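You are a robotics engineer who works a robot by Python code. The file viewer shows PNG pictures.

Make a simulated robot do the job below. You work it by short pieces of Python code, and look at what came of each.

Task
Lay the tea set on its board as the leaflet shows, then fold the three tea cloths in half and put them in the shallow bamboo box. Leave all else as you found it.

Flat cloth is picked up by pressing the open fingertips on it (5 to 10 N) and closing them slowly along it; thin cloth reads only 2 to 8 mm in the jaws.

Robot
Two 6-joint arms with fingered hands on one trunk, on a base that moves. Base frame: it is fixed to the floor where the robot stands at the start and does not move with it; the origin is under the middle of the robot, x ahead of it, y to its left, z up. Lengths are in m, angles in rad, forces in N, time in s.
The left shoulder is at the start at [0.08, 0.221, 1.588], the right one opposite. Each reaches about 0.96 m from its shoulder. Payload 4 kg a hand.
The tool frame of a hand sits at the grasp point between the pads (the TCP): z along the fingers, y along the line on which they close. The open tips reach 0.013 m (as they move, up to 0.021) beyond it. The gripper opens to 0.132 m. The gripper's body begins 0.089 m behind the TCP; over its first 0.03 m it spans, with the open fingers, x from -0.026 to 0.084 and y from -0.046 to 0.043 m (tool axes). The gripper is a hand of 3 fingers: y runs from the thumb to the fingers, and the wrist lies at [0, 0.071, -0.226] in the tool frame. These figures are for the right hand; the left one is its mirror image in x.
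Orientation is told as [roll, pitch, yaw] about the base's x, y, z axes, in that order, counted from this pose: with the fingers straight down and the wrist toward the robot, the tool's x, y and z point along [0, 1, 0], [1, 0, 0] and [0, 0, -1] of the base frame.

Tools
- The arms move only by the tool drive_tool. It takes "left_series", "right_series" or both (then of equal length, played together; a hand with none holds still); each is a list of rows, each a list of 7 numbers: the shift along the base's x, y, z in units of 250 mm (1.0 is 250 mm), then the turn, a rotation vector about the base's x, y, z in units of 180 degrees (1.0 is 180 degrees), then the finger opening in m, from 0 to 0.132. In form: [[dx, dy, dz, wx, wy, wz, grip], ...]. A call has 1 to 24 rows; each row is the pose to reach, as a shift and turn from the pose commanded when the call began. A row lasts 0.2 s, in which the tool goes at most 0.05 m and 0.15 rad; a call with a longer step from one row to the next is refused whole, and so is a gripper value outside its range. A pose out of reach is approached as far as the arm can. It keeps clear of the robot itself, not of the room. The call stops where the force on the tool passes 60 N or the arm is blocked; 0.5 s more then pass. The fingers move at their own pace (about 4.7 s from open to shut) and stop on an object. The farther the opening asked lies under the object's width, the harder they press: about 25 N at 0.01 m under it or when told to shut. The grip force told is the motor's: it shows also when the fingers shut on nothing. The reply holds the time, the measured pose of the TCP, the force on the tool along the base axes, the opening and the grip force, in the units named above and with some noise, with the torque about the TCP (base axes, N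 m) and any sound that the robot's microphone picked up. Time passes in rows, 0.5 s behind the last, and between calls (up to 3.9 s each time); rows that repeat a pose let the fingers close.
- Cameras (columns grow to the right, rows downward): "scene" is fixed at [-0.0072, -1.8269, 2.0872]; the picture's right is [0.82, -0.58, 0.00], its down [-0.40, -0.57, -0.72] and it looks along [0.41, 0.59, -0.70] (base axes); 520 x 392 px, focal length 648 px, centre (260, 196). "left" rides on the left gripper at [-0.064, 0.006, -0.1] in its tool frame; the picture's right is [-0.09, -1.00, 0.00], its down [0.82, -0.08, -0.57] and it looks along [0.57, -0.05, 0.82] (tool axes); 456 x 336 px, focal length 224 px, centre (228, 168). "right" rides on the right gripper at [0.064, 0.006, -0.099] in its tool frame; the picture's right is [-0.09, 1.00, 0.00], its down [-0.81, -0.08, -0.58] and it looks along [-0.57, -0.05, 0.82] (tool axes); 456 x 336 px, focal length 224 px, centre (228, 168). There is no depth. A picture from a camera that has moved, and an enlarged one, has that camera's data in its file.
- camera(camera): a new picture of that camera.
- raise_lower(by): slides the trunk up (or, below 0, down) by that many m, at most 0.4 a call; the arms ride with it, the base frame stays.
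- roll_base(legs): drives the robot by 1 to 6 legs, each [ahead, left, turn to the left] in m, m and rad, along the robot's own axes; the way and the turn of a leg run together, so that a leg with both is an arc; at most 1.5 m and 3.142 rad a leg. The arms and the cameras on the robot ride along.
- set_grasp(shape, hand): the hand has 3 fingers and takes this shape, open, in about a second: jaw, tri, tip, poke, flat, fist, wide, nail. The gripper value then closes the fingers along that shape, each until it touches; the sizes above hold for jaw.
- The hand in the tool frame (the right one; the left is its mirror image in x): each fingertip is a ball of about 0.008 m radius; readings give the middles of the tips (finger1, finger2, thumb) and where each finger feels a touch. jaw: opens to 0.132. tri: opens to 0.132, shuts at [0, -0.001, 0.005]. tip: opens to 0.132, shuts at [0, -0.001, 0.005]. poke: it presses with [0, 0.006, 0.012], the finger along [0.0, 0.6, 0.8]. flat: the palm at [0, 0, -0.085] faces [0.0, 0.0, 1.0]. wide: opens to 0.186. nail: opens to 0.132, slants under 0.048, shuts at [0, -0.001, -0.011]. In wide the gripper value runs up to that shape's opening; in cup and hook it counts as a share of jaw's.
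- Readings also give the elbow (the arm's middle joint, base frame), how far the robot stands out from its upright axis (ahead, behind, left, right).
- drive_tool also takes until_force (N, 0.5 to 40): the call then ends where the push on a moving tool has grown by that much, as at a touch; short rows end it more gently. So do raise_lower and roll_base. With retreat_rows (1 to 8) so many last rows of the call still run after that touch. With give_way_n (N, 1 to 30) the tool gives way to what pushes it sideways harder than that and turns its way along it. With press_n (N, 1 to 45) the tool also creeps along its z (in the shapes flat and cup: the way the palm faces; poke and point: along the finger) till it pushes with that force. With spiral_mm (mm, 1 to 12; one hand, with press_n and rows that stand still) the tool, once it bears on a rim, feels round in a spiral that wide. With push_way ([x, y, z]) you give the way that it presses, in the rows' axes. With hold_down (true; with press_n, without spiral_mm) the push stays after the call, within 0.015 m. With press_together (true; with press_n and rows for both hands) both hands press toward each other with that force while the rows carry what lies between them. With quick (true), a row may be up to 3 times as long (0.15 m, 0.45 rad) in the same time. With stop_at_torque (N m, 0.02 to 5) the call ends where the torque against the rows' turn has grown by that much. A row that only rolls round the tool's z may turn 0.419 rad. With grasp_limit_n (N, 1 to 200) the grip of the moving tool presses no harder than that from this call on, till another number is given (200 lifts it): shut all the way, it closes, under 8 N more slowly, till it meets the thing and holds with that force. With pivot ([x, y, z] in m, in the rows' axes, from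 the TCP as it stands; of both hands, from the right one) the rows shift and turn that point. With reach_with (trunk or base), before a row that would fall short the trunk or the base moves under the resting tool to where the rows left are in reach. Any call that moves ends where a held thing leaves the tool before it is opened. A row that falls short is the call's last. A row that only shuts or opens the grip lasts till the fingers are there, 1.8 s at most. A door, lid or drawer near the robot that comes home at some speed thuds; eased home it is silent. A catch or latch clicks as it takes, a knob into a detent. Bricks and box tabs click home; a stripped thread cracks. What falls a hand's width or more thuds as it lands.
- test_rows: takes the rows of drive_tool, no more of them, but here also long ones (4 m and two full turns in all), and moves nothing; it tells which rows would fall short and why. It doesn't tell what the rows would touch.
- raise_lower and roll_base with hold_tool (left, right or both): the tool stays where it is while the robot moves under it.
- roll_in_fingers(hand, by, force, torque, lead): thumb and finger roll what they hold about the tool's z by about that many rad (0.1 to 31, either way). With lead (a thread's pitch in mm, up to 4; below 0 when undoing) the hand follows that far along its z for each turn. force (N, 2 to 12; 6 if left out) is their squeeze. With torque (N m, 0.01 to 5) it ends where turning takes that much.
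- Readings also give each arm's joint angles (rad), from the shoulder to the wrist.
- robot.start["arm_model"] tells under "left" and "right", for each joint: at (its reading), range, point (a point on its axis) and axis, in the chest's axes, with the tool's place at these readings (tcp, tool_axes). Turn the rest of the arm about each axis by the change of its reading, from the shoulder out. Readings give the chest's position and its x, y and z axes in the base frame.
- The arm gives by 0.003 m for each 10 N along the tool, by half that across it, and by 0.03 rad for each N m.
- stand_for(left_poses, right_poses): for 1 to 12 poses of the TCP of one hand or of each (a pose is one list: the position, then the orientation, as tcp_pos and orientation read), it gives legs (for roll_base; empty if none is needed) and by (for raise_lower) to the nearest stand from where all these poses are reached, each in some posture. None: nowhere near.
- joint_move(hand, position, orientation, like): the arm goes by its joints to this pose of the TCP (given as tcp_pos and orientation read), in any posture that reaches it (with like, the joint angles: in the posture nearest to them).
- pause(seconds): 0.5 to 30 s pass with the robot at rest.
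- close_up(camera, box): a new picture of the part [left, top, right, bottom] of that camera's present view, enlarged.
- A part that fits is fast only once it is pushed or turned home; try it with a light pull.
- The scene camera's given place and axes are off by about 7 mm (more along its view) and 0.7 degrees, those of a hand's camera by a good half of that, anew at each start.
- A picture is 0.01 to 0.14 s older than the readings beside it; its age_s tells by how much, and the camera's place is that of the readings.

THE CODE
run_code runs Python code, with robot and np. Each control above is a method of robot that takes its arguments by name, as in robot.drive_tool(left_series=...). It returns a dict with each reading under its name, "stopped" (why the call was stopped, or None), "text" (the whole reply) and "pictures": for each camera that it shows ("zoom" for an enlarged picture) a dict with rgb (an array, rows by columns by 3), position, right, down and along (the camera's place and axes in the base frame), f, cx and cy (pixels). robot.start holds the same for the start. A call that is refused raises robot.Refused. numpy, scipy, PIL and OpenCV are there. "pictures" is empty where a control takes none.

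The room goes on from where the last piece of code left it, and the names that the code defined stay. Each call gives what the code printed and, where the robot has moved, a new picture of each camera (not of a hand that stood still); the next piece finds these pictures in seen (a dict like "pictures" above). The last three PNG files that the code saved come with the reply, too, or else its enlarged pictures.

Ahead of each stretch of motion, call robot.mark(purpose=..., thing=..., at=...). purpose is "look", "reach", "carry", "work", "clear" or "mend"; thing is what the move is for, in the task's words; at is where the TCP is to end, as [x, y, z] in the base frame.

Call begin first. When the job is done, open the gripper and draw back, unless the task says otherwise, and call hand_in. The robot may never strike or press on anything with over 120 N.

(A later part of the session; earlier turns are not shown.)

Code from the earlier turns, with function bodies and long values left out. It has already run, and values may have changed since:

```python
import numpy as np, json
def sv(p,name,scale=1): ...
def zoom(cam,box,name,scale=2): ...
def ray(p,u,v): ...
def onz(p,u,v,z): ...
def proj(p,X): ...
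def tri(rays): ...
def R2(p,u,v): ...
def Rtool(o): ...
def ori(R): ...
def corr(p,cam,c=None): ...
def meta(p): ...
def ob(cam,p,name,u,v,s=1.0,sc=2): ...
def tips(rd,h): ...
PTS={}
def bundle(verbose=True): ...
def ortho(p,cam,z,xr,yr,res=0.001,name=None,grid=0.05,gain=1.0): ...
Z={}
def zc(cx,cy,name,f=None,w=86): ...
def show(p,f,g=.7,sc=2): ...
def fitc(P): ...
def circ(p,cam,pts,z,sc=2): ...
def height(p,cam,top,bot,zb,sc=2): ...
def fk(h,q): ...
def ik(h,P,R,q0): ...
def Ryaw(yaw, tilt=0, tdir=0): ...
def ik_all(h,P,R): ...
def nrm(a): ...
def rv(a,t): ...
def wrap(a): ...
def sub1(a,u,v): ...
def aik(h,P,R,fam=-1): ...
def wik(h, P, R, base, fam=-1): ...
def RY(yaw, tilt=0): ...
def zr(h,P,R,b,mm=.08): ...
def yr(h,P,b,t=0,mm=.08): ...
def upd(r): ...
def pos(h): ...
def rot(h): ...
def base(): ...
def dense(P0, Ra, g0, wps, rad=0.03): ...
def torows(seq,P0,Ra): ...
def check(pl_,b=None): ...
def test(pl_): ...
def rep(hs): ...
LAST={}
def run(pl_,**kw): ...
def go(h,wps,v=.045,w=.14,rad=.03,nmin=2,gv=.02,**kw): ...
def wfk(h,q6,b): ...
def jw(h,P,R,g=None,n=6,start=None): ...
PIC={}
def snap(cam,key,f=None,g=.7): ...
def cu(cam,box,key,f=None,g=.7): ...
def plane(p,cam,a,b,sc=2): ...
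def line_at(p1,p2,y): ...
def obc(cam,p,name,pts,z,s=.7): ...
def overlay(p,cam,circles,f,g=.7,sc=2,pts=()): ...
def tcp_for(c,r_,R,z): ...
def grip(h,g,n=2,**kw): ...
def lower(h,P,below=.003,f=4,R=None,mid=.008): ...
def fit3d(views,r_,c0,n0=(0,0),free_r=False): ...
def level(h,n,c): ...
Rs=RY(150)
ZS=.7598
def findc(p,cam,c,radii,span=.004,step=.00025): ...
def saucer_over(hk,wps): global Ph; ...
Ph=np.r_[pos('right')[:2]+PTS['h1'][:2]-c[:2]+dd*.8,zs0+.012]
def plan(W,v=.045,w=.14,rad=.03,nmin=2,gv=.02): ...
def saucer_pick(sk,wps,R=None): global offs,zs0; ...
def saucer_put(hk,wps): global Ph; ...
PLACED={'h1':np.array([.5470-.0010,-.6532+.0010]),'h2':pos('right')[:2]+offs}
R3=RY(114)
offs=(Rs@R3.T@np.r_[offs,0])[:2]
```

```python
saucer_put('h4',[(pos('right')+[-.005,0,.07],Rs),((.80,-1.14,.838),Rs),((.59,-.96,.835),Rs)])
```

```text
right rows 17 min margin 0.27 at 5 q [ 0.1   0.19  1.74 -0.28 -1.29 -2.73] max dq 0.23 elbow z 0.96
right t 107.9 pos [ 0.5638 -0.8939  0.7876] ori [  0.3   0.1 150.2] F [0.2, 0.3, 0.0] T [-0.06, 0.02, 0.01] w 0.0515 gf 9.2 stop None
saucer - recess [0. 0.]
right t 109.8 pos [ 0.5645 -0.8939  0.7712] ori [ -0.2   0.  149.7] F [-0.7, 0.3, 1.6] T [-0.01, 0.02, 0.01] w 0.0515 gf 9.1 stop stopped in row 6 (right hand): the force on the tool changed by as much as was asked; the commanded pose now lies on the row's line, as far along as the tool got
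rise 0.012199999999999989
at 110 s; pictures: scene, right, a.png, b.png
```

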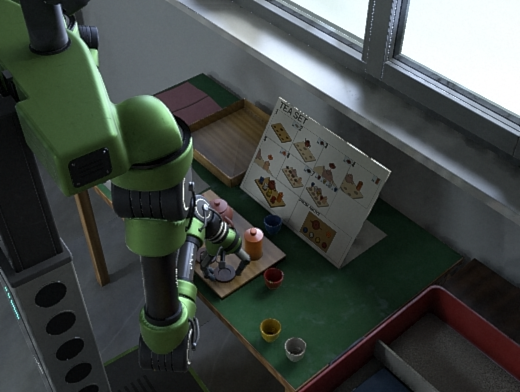

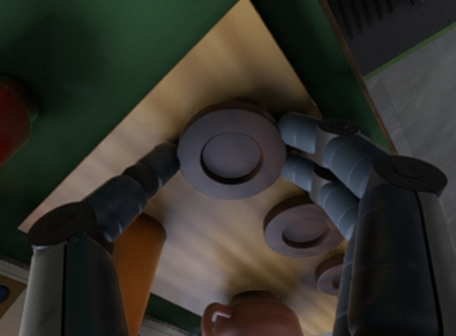

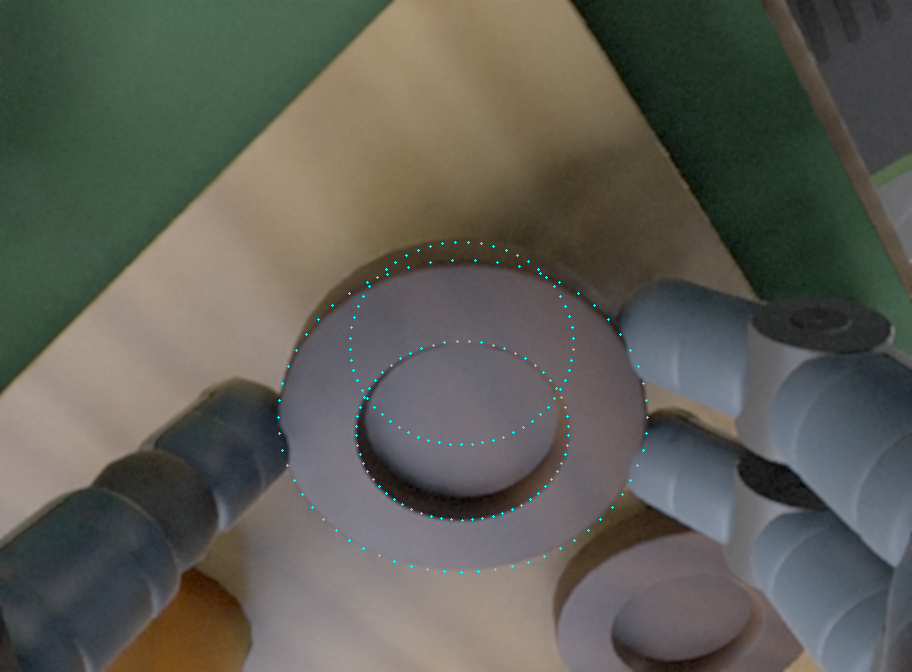

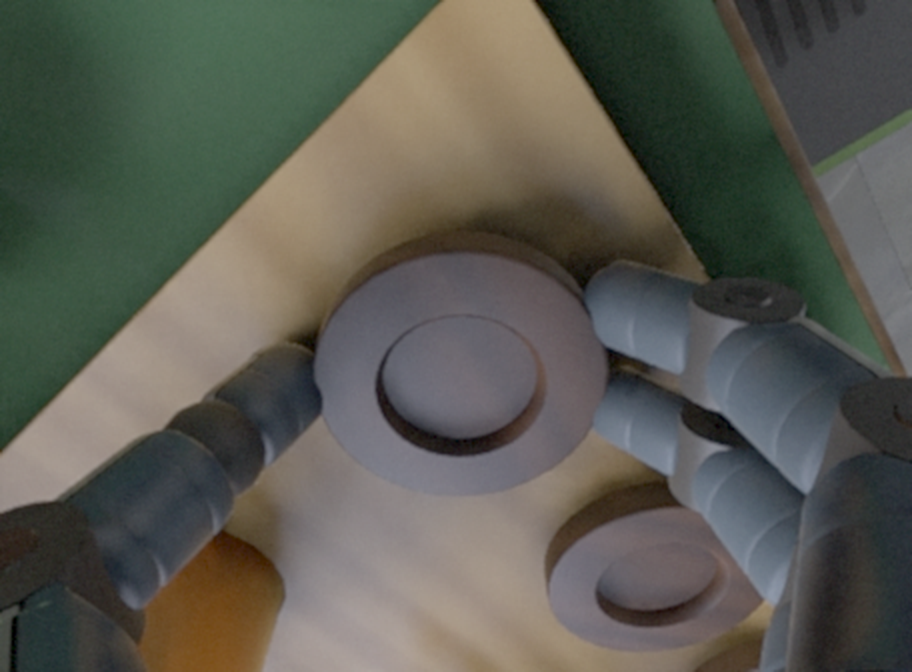

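```python
PLACED['h4']=pos('right')[:2]+offs
ZC=.7785
robot.mark(purpose='clear',thing='saucer',at=list(pos('right')+[0,0,.06]))
grip('right',.07,1)
Rb=RY(132); Pb=tcp_for(PTS['blue_top'],.024,Rb,ZC)
robot.mark(purpose='reach',thing='blue cup',at=list(Pb))
go('right',[(pos('right')+[-.003,0,.115],Rs,.07),(Pb+[-.003,0,.11],Rb,.068),(Pb+[0,0,.035],Rb,.068)],v=[.035,.042,.03],rad=.035)
p=cu('right',[110,20,350,220],'cb'); c=findc(p,'right',PTS['blue_top'],[.025]); print(c,PTS['blue_top']); overlay(p,'right',[(*PTS['blue_top'],.025),(*PTS['blue_top'][:2],.764,.0225)],'a.png',.55)
zc(208,255,'saucers','b.png',w=110)
```

```text
right t 111.5 pos [ 0.5646 -0.8939  0.7711] ori [ -0.2   0.  149.7] F [-0.2, 0.4, 1.1] T [-0.03, 0.05, 0.01] w 0.0728 gf 0.0 stop None
['right_fingertips: [[0.0122, 0.0461, 0.0055], [-0.0119, 0.0472, 0.0048], [0.0006, -0.0448, 0.004]]', 'right_touch: [[0.0138, 0.048, 0.0142], [-0.0092, 0.0491, 0.0143], -]']
right rows 12 min margin 0.12 at 4 q [-0.78 -0.05  2.18 -0.72 -1.88 -2.08] max dq 0.15 elbow z 0.96
right t 114.5 pos [ 0.7709 -0.8263  0.8132] ori [ -0.2  -0.2 132.2] F [-0.4, 0.4, 0.5] T [-0.05, -0.08, 0.0] w 0.0685 gf 0.0 stop None
[ 0.7707 -0.8259  0.7846] [ 0.7707 -0.8254  0.7846]
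at 115 s; pictures: scene, right, a.png, b.png
```

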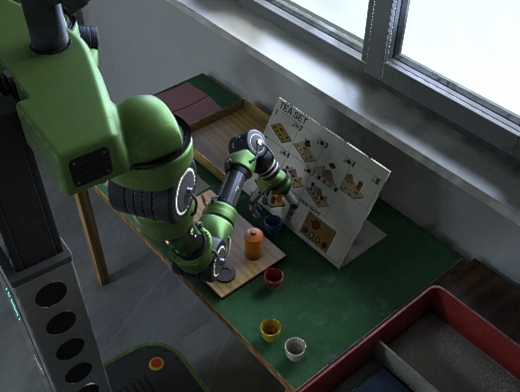

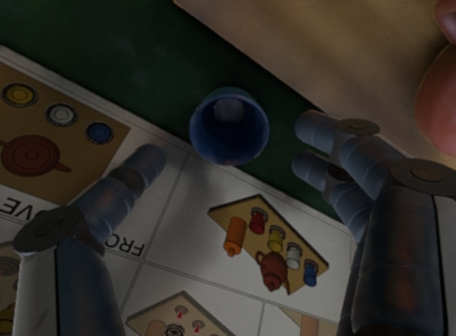

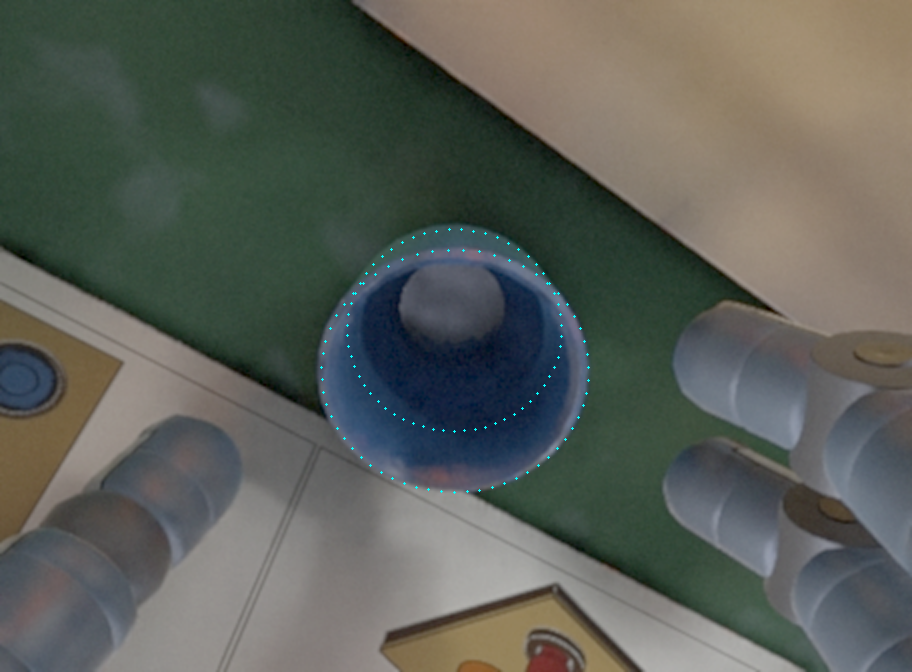

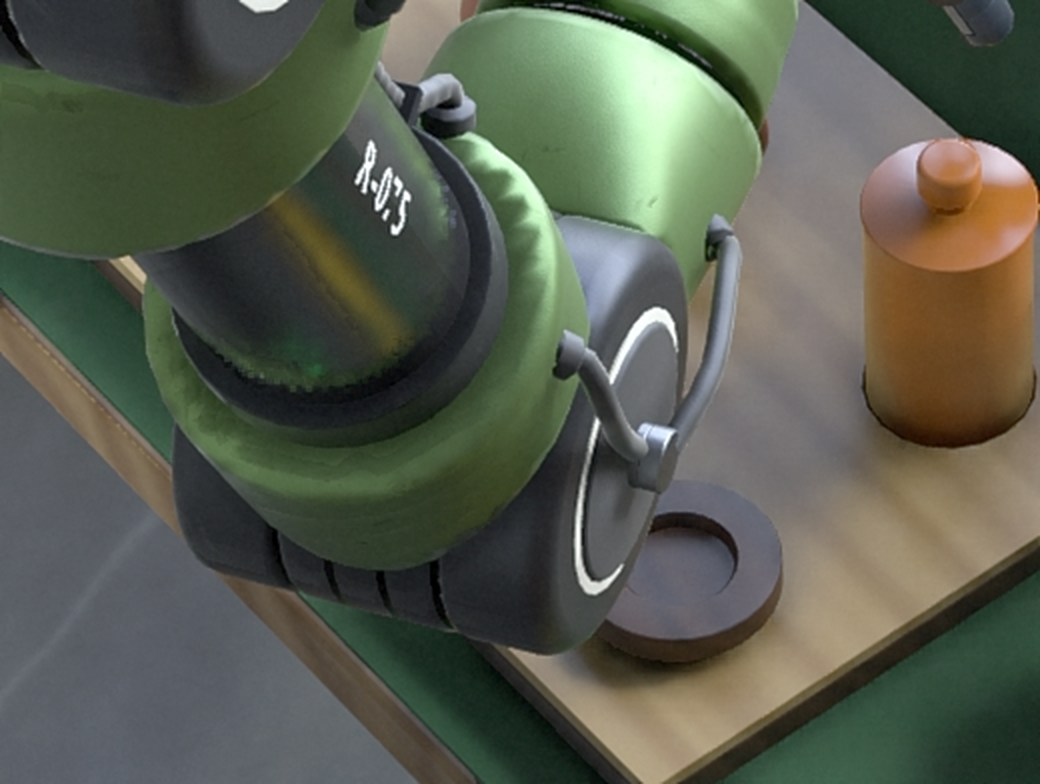

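```python
def cup_grip(k):
    global offt,zk0
    grip('right',.03,2,grasp_limit_n=8)
    p=cu('right',[110,30,350,230],'pk'); zk0=pos('right')[2]
    c=findc(p,'right',PTS[k],[.0251]); print(c,PTS[k]); offt=rot('right').T@(c-pos('right'))
    overlay(p,'right',[(*c,.0251),(*c[:2],.764,.023)],'a.png',.55)
go('right',[(Pb,Rb,.066)],v=.016)
cup_grip('blue_top')
```

```text
right rows 4 min margin 0.33 at 0 q [-0.63  0.31  1.49 -0.69 -1.67 -1.8 ] max dq 0.03 elbow z 0.99
right t 115.8 pos [ 0.7719 -0.8264  0.7786] ori [  0.3   0.2 131.9] F [-0.3, 0.1, 0.4] T [-0.02, -0.05, 0.0] w 0.067 gf 0.1 stop None
right t 117.0 pos [ 0.7719 -0.8264  0.7785] ori [  0.3   0.2 131.9] F [-0.5, 0.4, 0.6] T [-0.06, -0.07, 0.0] w 0.04 gf 8.1 stop None
['right_fingertips: [[0.0118, 0.0285, 0.0043], [-0.0119, 0.0278, 0.0054], [-0.0001, -0.0278, 0.0045]]', 'right_touch: [[0.008, 0.0245, 0.0039], [-0.0089, 0.0229, 0.0043], [-0.0003, -0.0203, 0.0028]]']
[ 0.77   -0.8249  0.7846] [ 0.7707 -0.8254  0.7846]
at 117 s; pictures: scene, right, a.png
```

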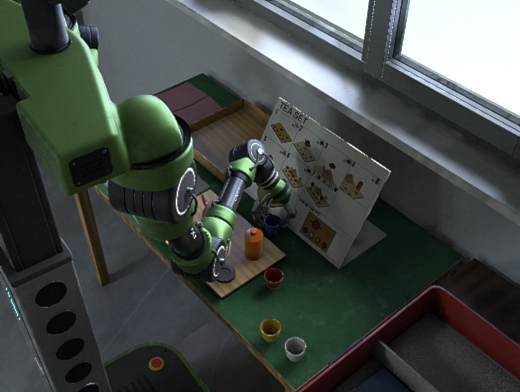

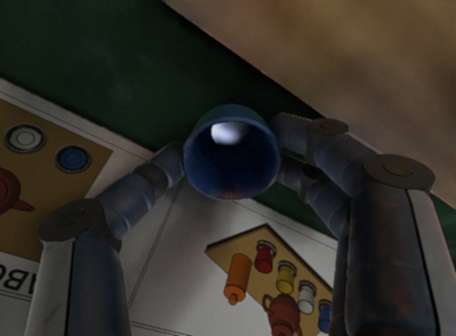

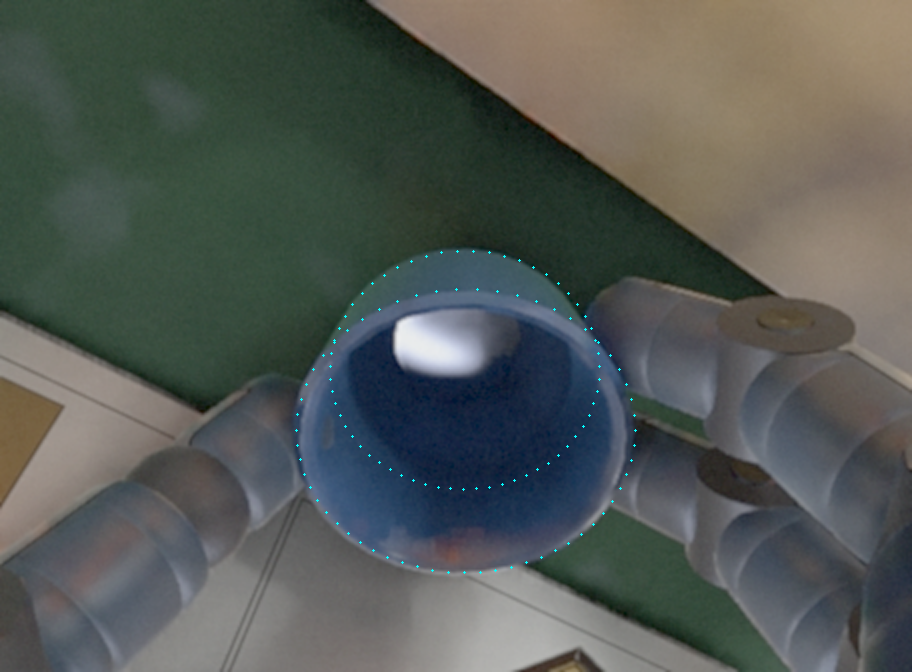

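```python
ZSP=.7706
def cup_over(hk,wps,R,thing):
    global Ph
    off=(R@offt)[:2]; Ph=np.r_[PLACED[hk]-off,zk0+.0235]
    robot.mark(purpose='carry',thing=thing,at=list(Ph))
    go('right',wps+[(Ph+[-.002,0,.06],R),(Ph+[0,0,.018],R)],v=[.04]*(len(wps)+1)+[.025],rad=.035)
    p=cu('right',[110,30,350,230],'ov'); zt=.7846+pos('right')[2]-zk0
    c=findc(p,'right',[*PLACED[hk],zt],[.0251]); s=findc(p,'right',[*PLACED[hk],ZSP],[.0288],span=.003); print('cup',c,'saucer',s,'planned',PLACED[hk])
    overlay(p,'right',[(*c,.0251),(*s,.0288)],'a.png',.55); return c,s
Rk=RY(156)
c,s=cup_over('h1',[(pos('right')+[-.006,0,.125],RY(138)),((.60,-.69,.90),Rk)],Rk,'blue cup')
```

```text
right rows 13 min margin 0.08 at 9 q [-1.19  0.27  1.75 -0.75 -1.93 -1.85] max dq 0.11 elbow z 0.98
right t 120.1 pos [ 0.5478 -0.6526  0.8203] ori [ -0.2   0.1 156.1] F [-0.2, 0.0, -0.2] T [0.01, -0.04, 0.01] w 0.04 gf 8.0 stop None
cup [ 0.546  -0.6522  0.8264] saucer [ 0.5455 -0.6537  0.7706] planned [ 0.546  -0.6522]
at 120 s; pictures: scene, right, a.png
```

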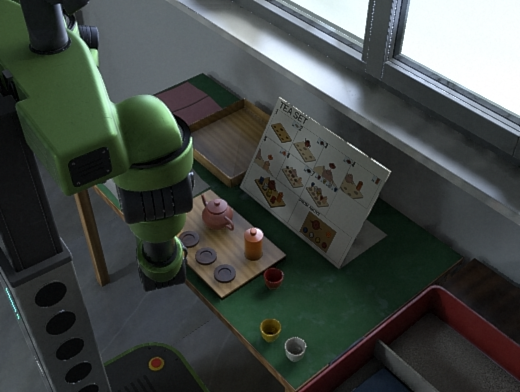

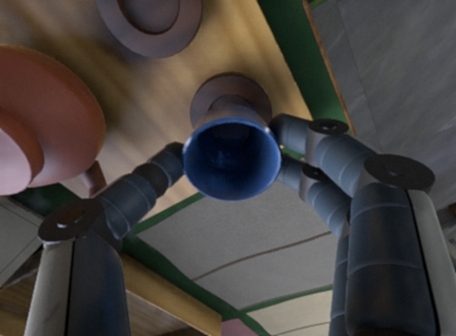

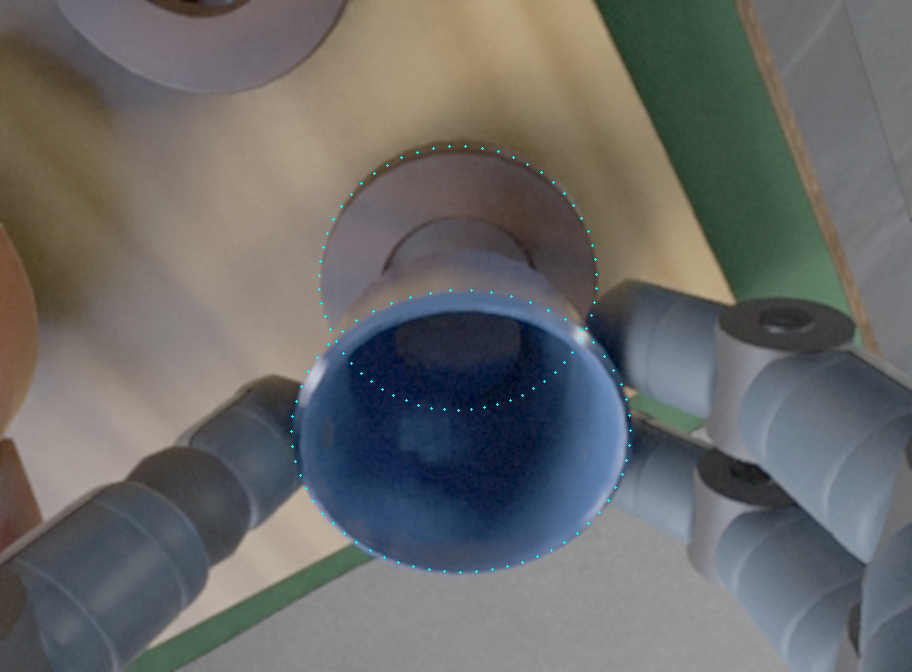

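```python
def cup_down(d,R):
    Ph=np.r_[pos('right')[:2]+d,zk0+.0235]
    lower('right',Ph,R=R,f=3); print('rise',pos('right')[2]-zk0)
    cu('right',[60,20,400,260],'dn','b.png',.55)
cup_down([0,-.0002],Rk)
```

```text
right t 122.2 pos [ 0.5487 -0.6532  0.8029] ori [ -0.2   0.  156.1] F [-0.1, 0.5, 0.6] T [-0.07, 0.02, 0.0] w 0.04 gf 8.0 stop stopped in row 7 (right hand): the force on the tool changed by as much as was asked; the commanded pose now lies on the row's line, as far along as the tool got
rise 0.024399999999999977
at 122 s; pictures: scene, right, b.png
```

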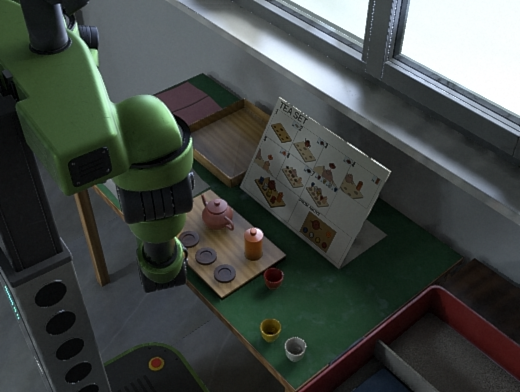

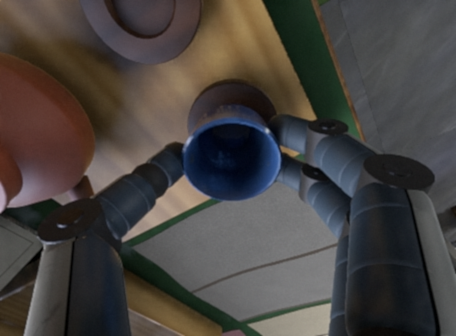

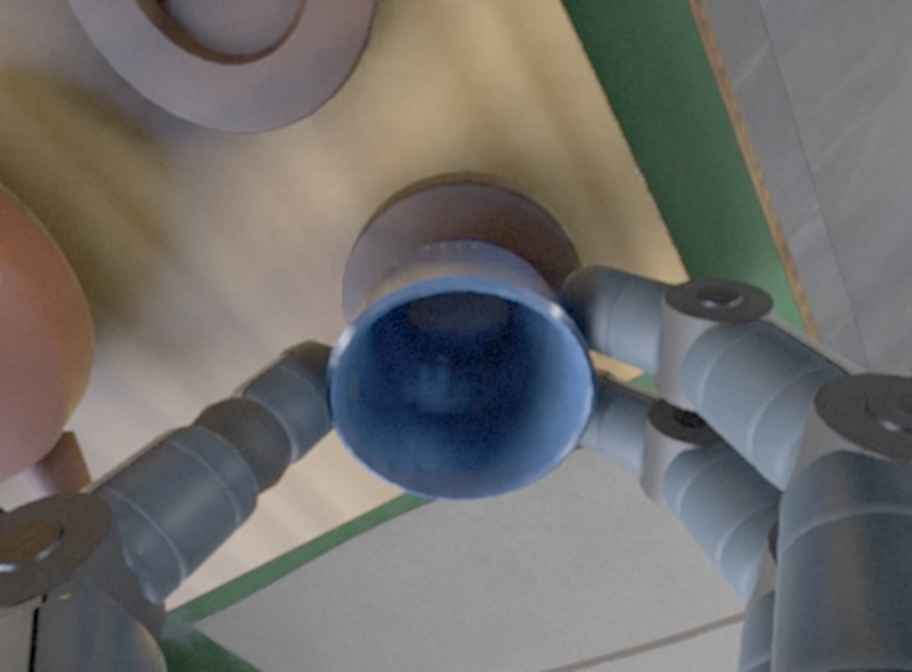

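```python
def cup_pick(k,wps,R,prev,thing):
    robot.mark(purpose='clear',thing=prev,at=list(pos('right')+[0,0,.05]))
    grip('right',.066,1)
    P=tcp_for(PTS[k],.024,R,ZC)
    robot.mark(purpose='reach',thing=thing,at=list(P))
    w=[(pos('right')+[-.002,0,.06],None,.066)]+wps+[(P+[0,0,.07],R,.068),(P,R,.067)]
    r=go('right',w,v=[.03]+[.045]*(len(w)-2)+[.022],rad=.03)
    if not r['stopped']: cup_grip(k)
cup_pick('yellow_top',[((.545,-.90,.86),RY(152))],RY(145),'blue cup','yellow cup')
zc(200,250,'cups1','b.png',w=110)
```

```text
right t 123.5 pos [ 0.5482 -0.6528  0.8033] ori [ -0.2   0.1 156.1] F [0.0, 0.4, 0.2] T [-0.07, -0.02, -0.02] w 0.0651 gf 0.0 stop None
['right_fingertips: [[0.0123, 0.0399, 0.0055], [-0.0122, 0.0406, 0.0056], [-0.0001, -0.042, 0.004]]']
right rows 16 min margin 0.07 at 3 q [-1.17  0.09  1.95 -0.76 -1.94 -1.86] max dq 0.22 elbow z 0.96
right t 127.3 pos [ 0.5542 -1.1067  0.7787] ori [  0.   -0.2 145.1] F [-0.6, 0.4, 0.4] T [-0.08, -0.1, 0.03] w 0.067 gf 0.1 stop None
right t 128.7 pos [ 0.5541 -1.1069  0.7784] ori [  0.   -0.2 145.1] F [-0.4, 0.1, 0.3] T [-0.03, -0.07, 0.02] w 0.0415 gf 8.0 stop None
['right_fingertips: [[0.0127, 0.0286, 0.0051], [-0.0119, 0.0293, 0.0039], [-0.0002, -0.0287, 0.0025]]', 'right_touch: [[0.0089, 0.0217, 0.0041], [-0.0101, 0.023, 0.0036], [-0.0012, -0.0222, 0.0026]]']
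[ 0.5546 -1.1044  0.7845] [ 0.5534 -1.1059  0.7845]
at 129 s; pictures: scene, right, a.png, b.png
```

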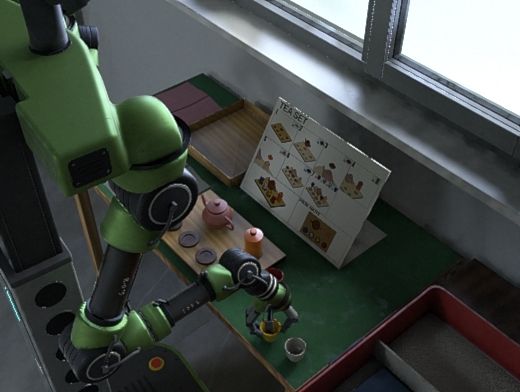

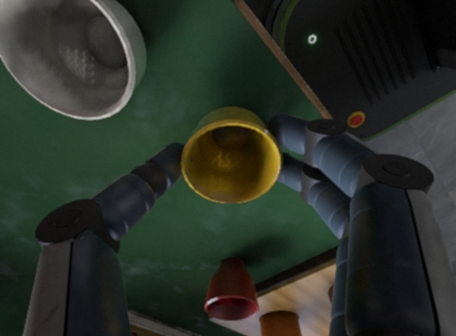

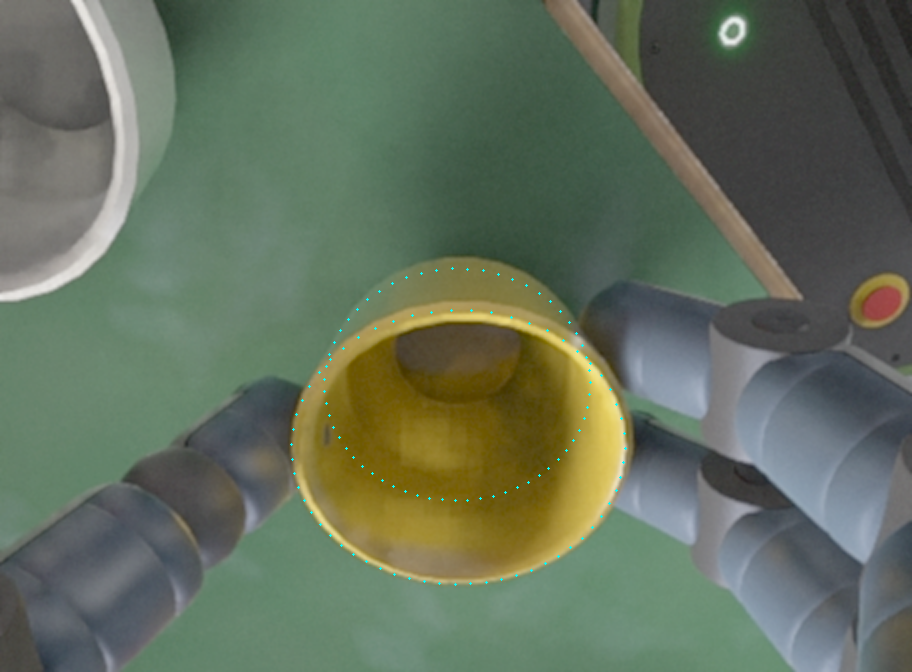

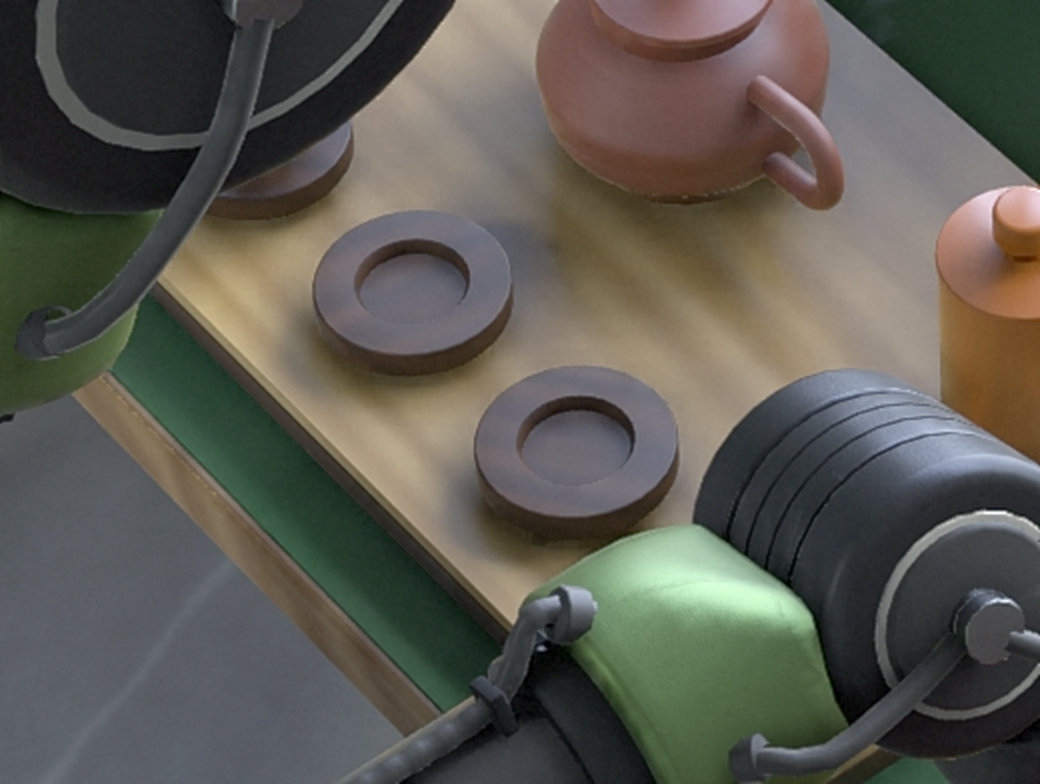

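```python
for k in ['h2','h3']:
    s=findc(Z['cups1'],'scene',[*PLACED[k],ZSP],[.0288,.0168]); print(k,s,PLACED[k]); PLACED[k]=(PLACED[k]+s[:2])/2
Rk=RY(153)
c,s=cup_over('h3',[(pos('right')+[0,0,.075],RY(146))],Rk,'yellow cup')
```

```text
h2 [ 0.5511 -0.7324  0.7706] [ 0.5524 -0.7324]
h3 [ 0.5567 -0.812   0.7706] [ 0.558  -0.8122]
right rows 12 min margin 0.10 at 2 q [-0.19 -0.54  2.46 -0.47 -1.4  -2.42] max dq 0.20 elbow z 0.96
right t 131.6 pos [ 0.5575 -0.8145  0.8194] ori [  0.3  -0.3 152.6] F [-0.3, 0.0, -0.2] T [-0.02, -0.06, 0.0] w 0.0415 gf 8.2 stop None
cup [ 0.5576 -0.8121  0.8256] saucer [ 0.5559 -0.8139  0.7706] planned [ 0.5574 -0.8121]
at 132 s; pictures: scene, right, a.png
```

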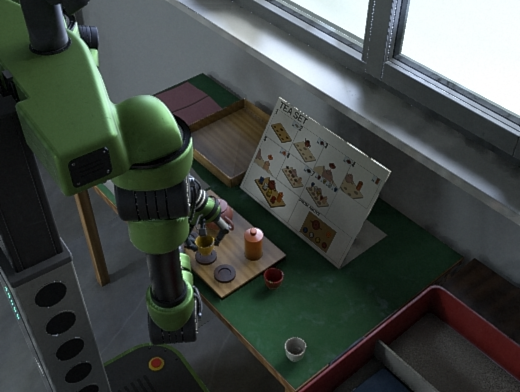

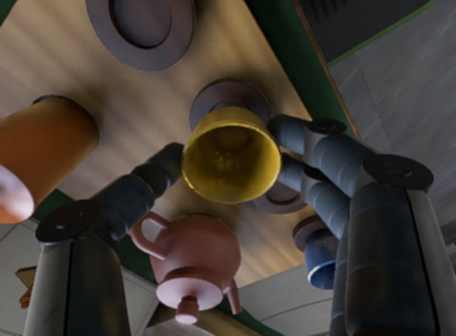

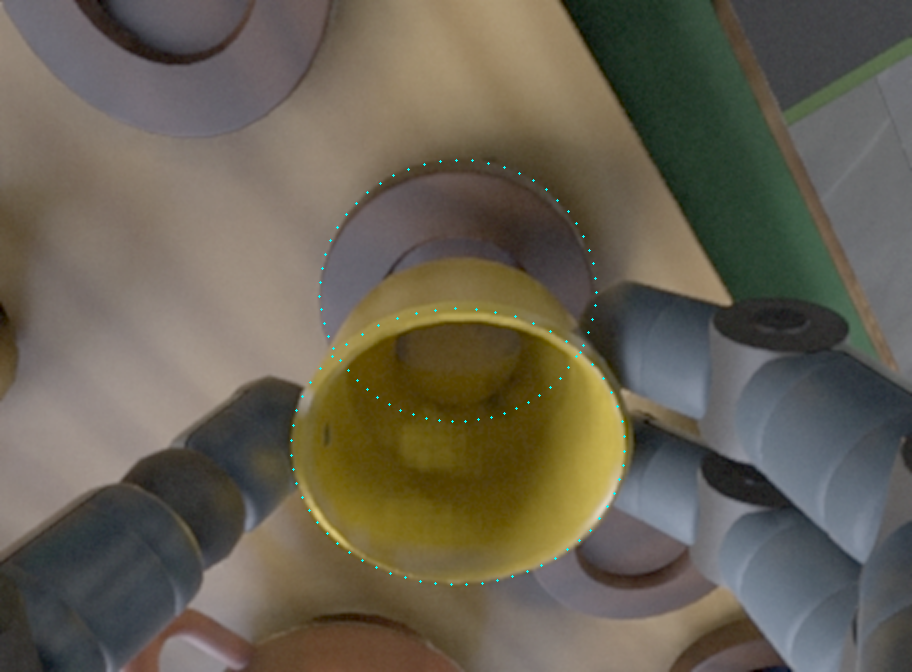

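```python
cup_down([-.0005,.0002],Rk)
```

```text
right t 133.6 pos [ 0.557  -0.8141  0.8023] ori [  0.    0.2 153.1] F [-0.2, -0.1, 0.0] T [0.03, -0.03, 0.03] w 0.0415 gf 8.0 stop stopped in row 6 (right hand): the force on the tool changed by as much as was asked; the commanded pose now lies on the row's line, as far along as the tool got
rise 0.023900000000000032
at 134 s; pictures: scene, right, b.png
```

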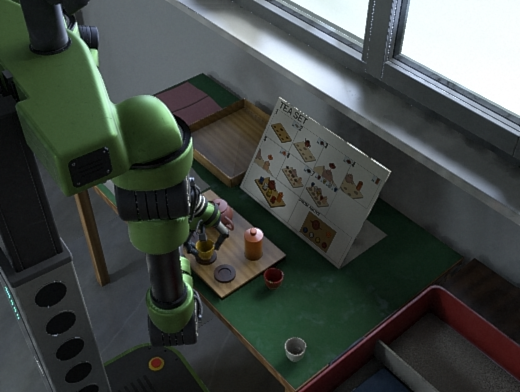

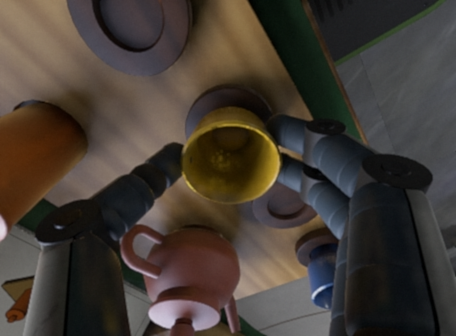

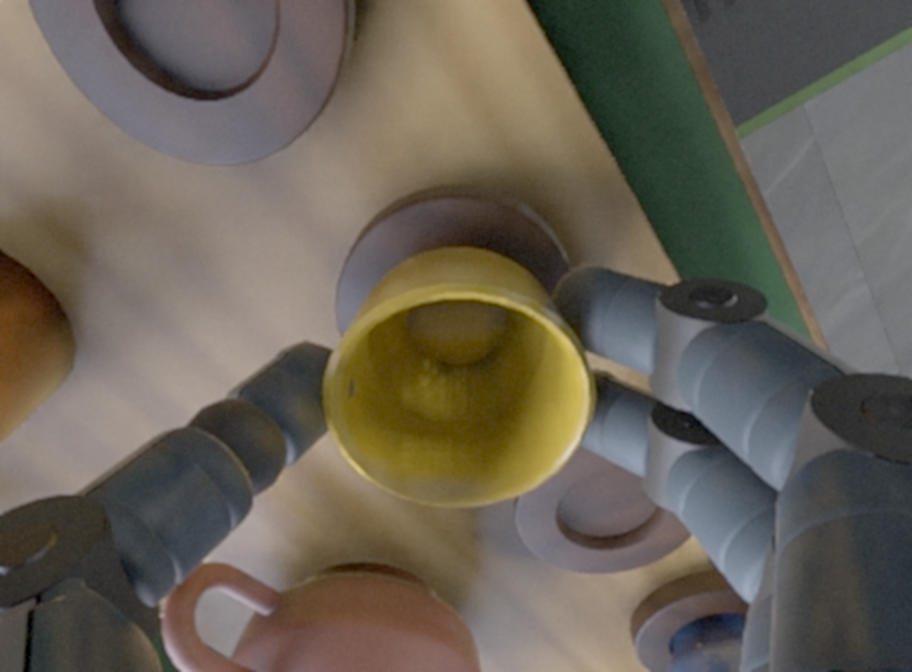

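```python
cup_pick('white_top',[((.575,-1.02,.852),RY(140))],RY(128),'yellow cup','white cup')
```

```text
right t 134.8 pos [ 0.557  -0.8141  0.8025] ori [  0.    0.2 153.1] F [0.0, -0.2, 0.1] T [0.03, -0.01, 0.02] w 0.0642 gf 0.1 stop None
['right_fingertips: [[0.012, 0.0408, 0.0049], [-0.0116, 0.0403, 0.0048], [-0.0004, -0.0413, 0.004]]']
right rows 15 min margin 0.13 at 2 q [-0.99 -0.14  2.19 -0.74 -1.88 -1.96] max dq 0.19 elbow z 0.96
right t 137.8 pos [ 0.569  -1.1767  0.837 ] ori [ -0.1   0.  128.7] F [-0.4, 0.4, -0.1] T [-0.07, -0.06, 0.01] w 0.0667 gf 0.0 stop None
right t 139.6 pos [ 0.5693 -1.1766  0.8369] ori [ -0.1   0.  128.7] F [0.0, 0.3, -0.1] T [-0.07, 0.0, 0.0] w 0.0288 gf 0.2 stop None
['right_fingertips: [[0.0112, 0.0228, 0.0043], [-0.0118, 0.023, 0.0047], [0.0, -0.0227, 0.0043]]']
[ 0.5685 -1.1834  0.7845] [ 0.5683 -1.1837  0.7845]
at 140 s; pictures: scene, right, a.png
```

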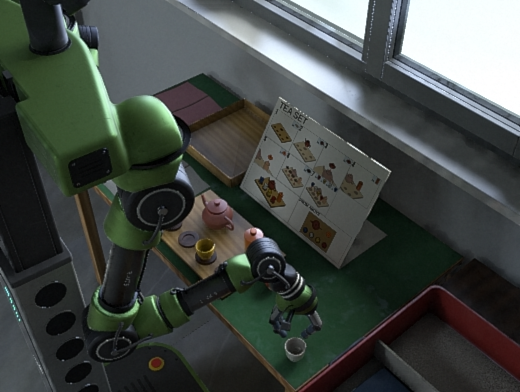

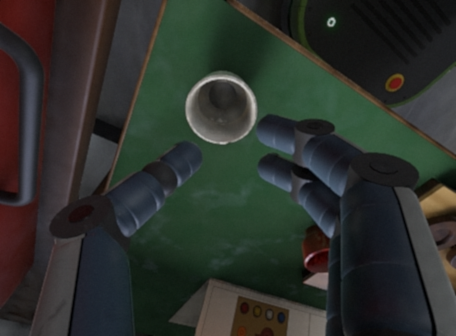

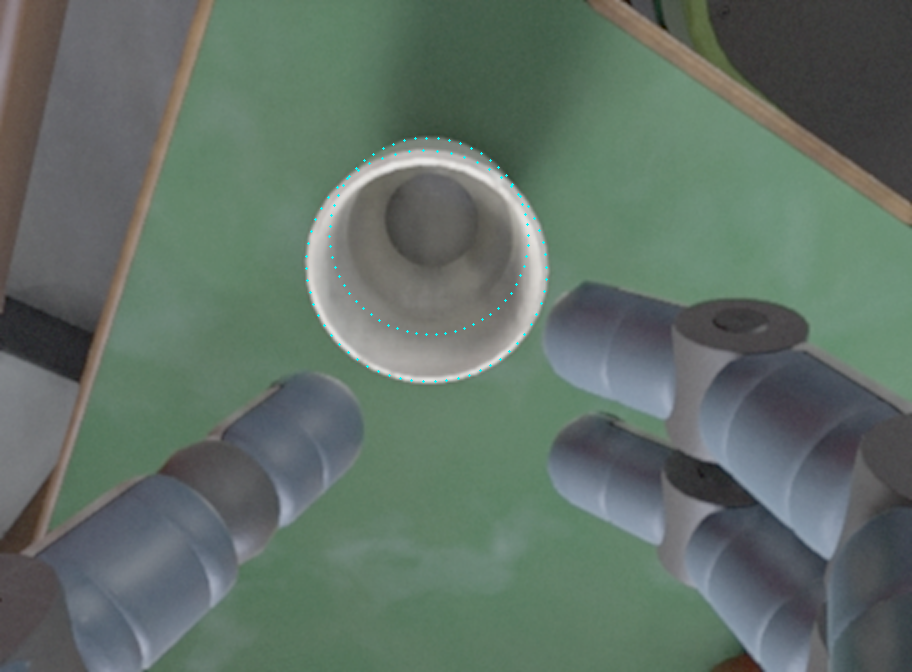

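```python
print(LAST['r']['text'])
for y in [128,120,110,135]:
    R=RY(y); P=tcp_for(PTS['white_top'],.024,R,ZC)
    pl_=plan({'right':[(P+[0,0,.045],R,.067),(P,R,.067)]},v=.02); check(pl_); test(pl_)
```

```text
t: 139.6
left_tcp_pos: [0.5186, -0.2259, 0.9618]
left_orientation: [-0.002, -0.004, -1.491]
left_force: [0.7, 0.1, -0.2]
left_mean force: [0.81, 0.12, -0.07]
left_torque: [-0.01, 0.1, 0.05]
left_gripper_width: 0.1318
left_finger_force: 0.0
left_shape: jaw
left_fingertips: [[-0.012, 0.0743, 0.0049], [0.0118, 0.0739, 0.0053], [-0.0004, -0.0752, 0.0043]]
left_joint angles: [1.044, 0.197, 0.0, 2.145, -0.382, -1.731, -2.71]
left_elbow: [0.385, -0.53, 0.977]
right_tcp_pos: [0.5693, -1.1766, 0.8369]
right_orientation: [-0.002, 0.0, 2.246]
right_force: [0.0, 0.3, -0.1]
right_mean force: [-0.18, 0.21, 0.0]
right_torque: [-0.07, 0.0, 0.0]
right_gripper_width: 0.0288
right_finger_force: 0.2
right_shape: jaw
right_fingertips: [[0.0112, 0.0228, 0.0043], [-0.0118, 0.023, 0.0047], [0.0, -0.0227, 0.0043]]
right_joint angles: [0.267, -0.454, 0.0, 2.367, -0.394, -1.332, -2.539]
right_elbow: [0.201, -1.032, 0.984]
right joints allow a turn about the tool's z of: [1.047, 0.0]
trunk travel left (down, up): [-0.59, 0.25]
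robot x, y, heading: [0.2443, -0.8451, -0.009]
stands out: [0.37, 0.29, 0.71, 0.39]
chest position: [0.249, -0.8449, 1.3373]
chest axes: [[1.0, -0.0058, -0.0009], [0.0058, 1.0, -0.0008], [0.0009, 0.0008, 1.0]]
right rows 6 min margin 0.22 at 0 q [ 0.28 -0.44  2.35 -0.39 -1.32 -2.55] max dq 0.05 elbow z 0.98
right hand would fall short: row 1, 2, 3, 4, 5, 6 (row 1: the arm would meet the robot's body; short by 0.003 m and 0.0 rad; the last pose is in reach with the trunk moved by -0.1 m; with reach_with the robot looks for a place from which the rows are in reach)
right fingertips at the last pose, as now bent (base frame): [[0.545, -1.174, 0.774], [0.564, -1.159, 0.774], [0.583, -1.203, 0.775]]
right rows 6 min margin 0.22 at 0 q [ 0.27 -0.44  2.34 -0.41 -1.34 -2.51] max dq 0.07 elbow z 0.98
every row is in reach
right fingertips at the last pose, as now bent (base frame): [[0.547, -1.171, 0.774], [0.567, -1.159, 0.774], [0.58, -1.205, 0.775]]
right rows 6 min margin 0.22 at 0 q [ 0.26 -0.43  2.34 -0.44 -1.36 -2.47] max dq 0.13 elbow z 0.98
every row is in reach
right fingertips at the last pose, as now bent (base frame): [[0.549, -1.168, 0.774], [0.572, -1.159, 0.774], [0.576, -1.207, 0.775]]
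right rows 6 min margin 0.22 at 0 q [ 0.29 -0.45  2.35 -0.37 -1.31 -2.58] max dq 0.06 elbow z 0.98
right hand would fall short: row 1, 2, 3, 4, 5, 6 (row 1: the arm would meet the robot's body; short by 0.004 m and 0.035 rad; the last pose is in reach with the trunk moved by 0.2 m; with reach_with the robot looks for a place from which the rows are in reach)
right fingertips at the last pose, as now bent (base frame): [[0.544, -1.177, 0.774], [0.561, -1.16, 0.774], [0.585, -1.201, 0.775]]
at 140 s; pictures: scene
```

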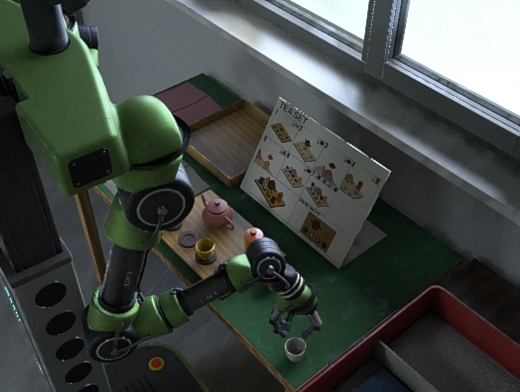

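```python
_run=run
class Short(Exception): pass
def run(pl_,force=False,**kw):
    if not force:
        n=len(next(iter(pl_.values()))); idx=np.unique(np.linspace(0,n-1,min(n,24)).round().astype(int))
        t=robot.test_rows(**{h+'_series':torows([s[i] for i in idx],pos(h),rot(h)) for h,s in pl_.items()})['text']
        if 'fall short' in t: raise Short(t)
    r=_run(pl_,**kw)
    for l in r['text'].split('\n'):
        if any(w in l for w in('short','sound','heard','thud','left the')): print('!!',l)
    return r
R=RY(114); P=tcp_for(PTS['white_top'],.024,R,ZC)
robot.mark(purpose='mend',thing='white cup',at=list(P))
go('right',[(P+[0,0,.035],R,.067),(P,R,.067)],v=.016,gv=.0058)
cup_grip('white_top')
```

```text
right rows 10 min margin 0.22 at 0 q [ 0.27 -0.44  2.35 -0.4  -1.34 -2.52] max dq 0.04 elbow z 0.98
right t 142.1 pos [ 0.5687 -1.1854  0.7793] ori [  0.1   0.  113.8] F [-0.4, 0.4, 0.3] T [-0.05, -0.07, 0.03] w 0.0654 gf 0.1 stop None
right t 143.2 pos [ 0.5686 -1.1854  0.7791] ori [  0.1   0.  113.8] F [-0.3, 0.1, 0.2] T [-0.02, -0.06, 0.03] w 0.0406 gf 8.1 stop None
['right_fingertips: [[0.0116, 0.0289, 0.005], [-0.0115, 0.0284, 0.0052], [0.0001, -0.0281, 0.0033]]', 'right_touch: [[0.0079, 0.0237, 0.0053], [-0.0095, 0.0234, 0.004], [-0.0001, -0.0225, 0.0035]]']
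[ 0.5703 -1.1834  0.7845] [ 0.5683 -1.1837  0.7845]
at 143 s; pictures: scene, right, a.png
```

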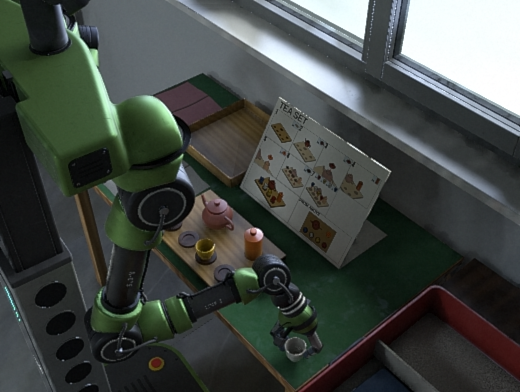

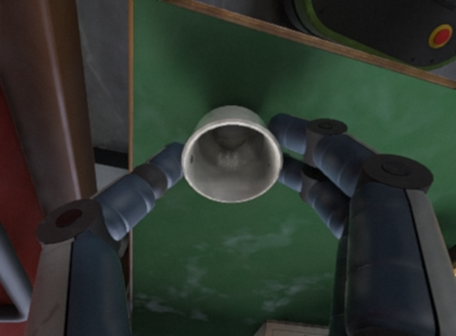

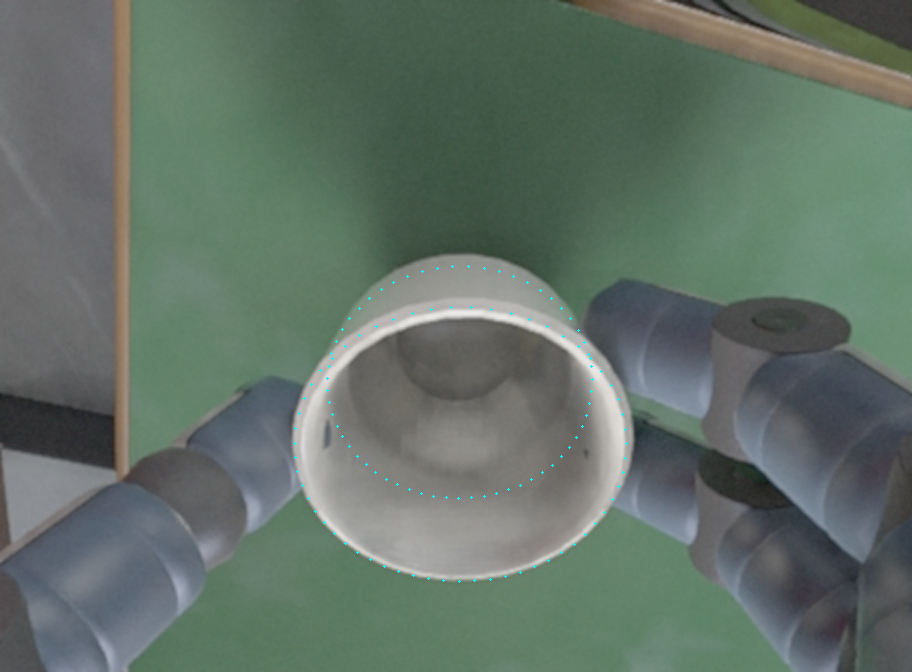

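```python
Rk=RY(156)
c,s=cup_over('h2',[(pos('right')+[.018,.005,.07],RY(114)),((.575,-.98,.865),RY(140)),((.552,-.83,.868),RY(153))],Rk,'white cup')
overlay(PIC['ov'],'right',[(*c,.0251),(*PLACED['h2'],ZSP,.0288),(*PLACED['h2'],ZSP,.0168)],'a.png',.55)
```

```text
right rows 16 min margin 0.08 at 12 q [-1.12  0.02  2.03 -0.75 -1.92 -1.91] max dq 0.16 elbow z 0.96
right t 147.0 pos [ 0.5514 -0.7341  0.8198] ori [  0.    0.1 156. ] F [-0.3, 0.2, -0.2] T [-0.04, -0.06, 0.0] w 0.0409 gf 8.1 stop None
cup [ 0.5515 -0.7319  0.8253] saucer [ 0.5515 -0.7324  0.7706] planned [ 0.5517 -0.7324]
at 147 s; pictures: scene, right, a.png
```

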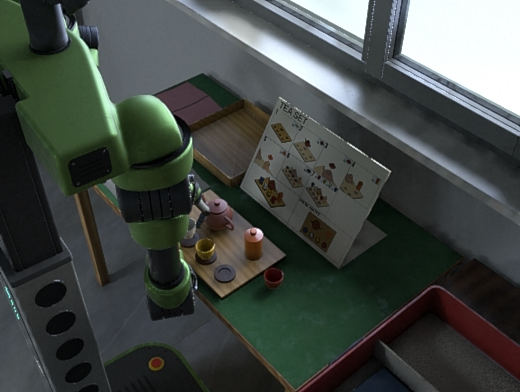

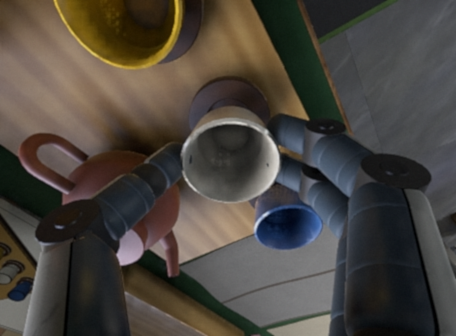

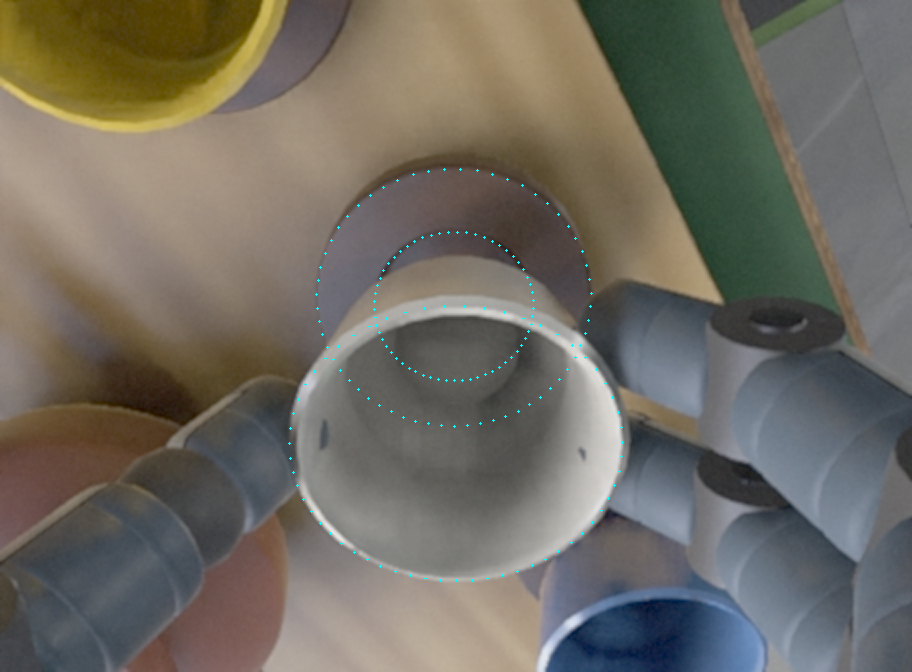

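```python
cup_down([0,0],Rk)
if pos('right')[2]-zk0<.0255:
    cup_pick('red_top',[((.56,-.90,.86),RY(152))],RY(150),'white cup','red cup')
    zc(215,255,'cups2','c.png',w=110)
```

```text
right t 149.0 pos [ 0.5518 -0.7344  0.8029] ori [  0.    0.1 156. ] F [0.2, 0.3, 0.2] T [-0.05, 0.03, 0.01] w 0.0409 gf 8.1 stop stopped in row 6 (right hand): the force on the tool changed by as much as was asked; the commanded pose now lies on the row's line, as far along as the tool got
rise 0.023799999999999932
right t 150.3 pos [ 0.5518 -0.7343  0.8031] ori [  0.    0.1 156. ] F [0.2, 0.3, 0.6] T [-0.04, 0.04, 0.0] w 0.0654 gf 0.0 stop None
['right_fingertips: [[0.012, 0.0397, 0.0049], [-0.0122, 0.0411, 0.0048], [-0.0003, -0.042, 0.0031]]']
right rows 13 min margin 0.09 at 2 q [-1.12  0.02  2.03 -0.75 -1.92 -1.91] max dq 0.15 elbow z 0.96
right t 153.4 pos [ 0.6552 -0.9846  0.7779] ori [  0.   -0.3 150.3] F [-0.2, 0.0, -0.2] T [-0.02, -0.05, 0.03] w 0.0667 gf 0.1 stop None
right t 154.8 pos [ 0.6551 -0.9846  0.7778] ori [  0.   -0.3 150.3] F [-0.1, 0.1, 0.0] T [-0.03, -0.01, 0.03] w 0.04 gf 7.4 stop None
['right_fingertips: [[0.0121, 0.0283, 0.0041], [-0.0116, 0.0289, 0.0052], [0.0005, -0.0275, 0.0046]]', 'right_touch: [[0.0099, 0.0222, 0.0052], [-0.01, 0.0227, 0.0056], [-0.0009, -0.0222, 0.0026]]']
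[ 0.6545 -0.9823  0.7845] [ 0.6543 -0.9836  0.7845]
at 155 s; pictures: scene, right, b.png, a.png, c.png
```

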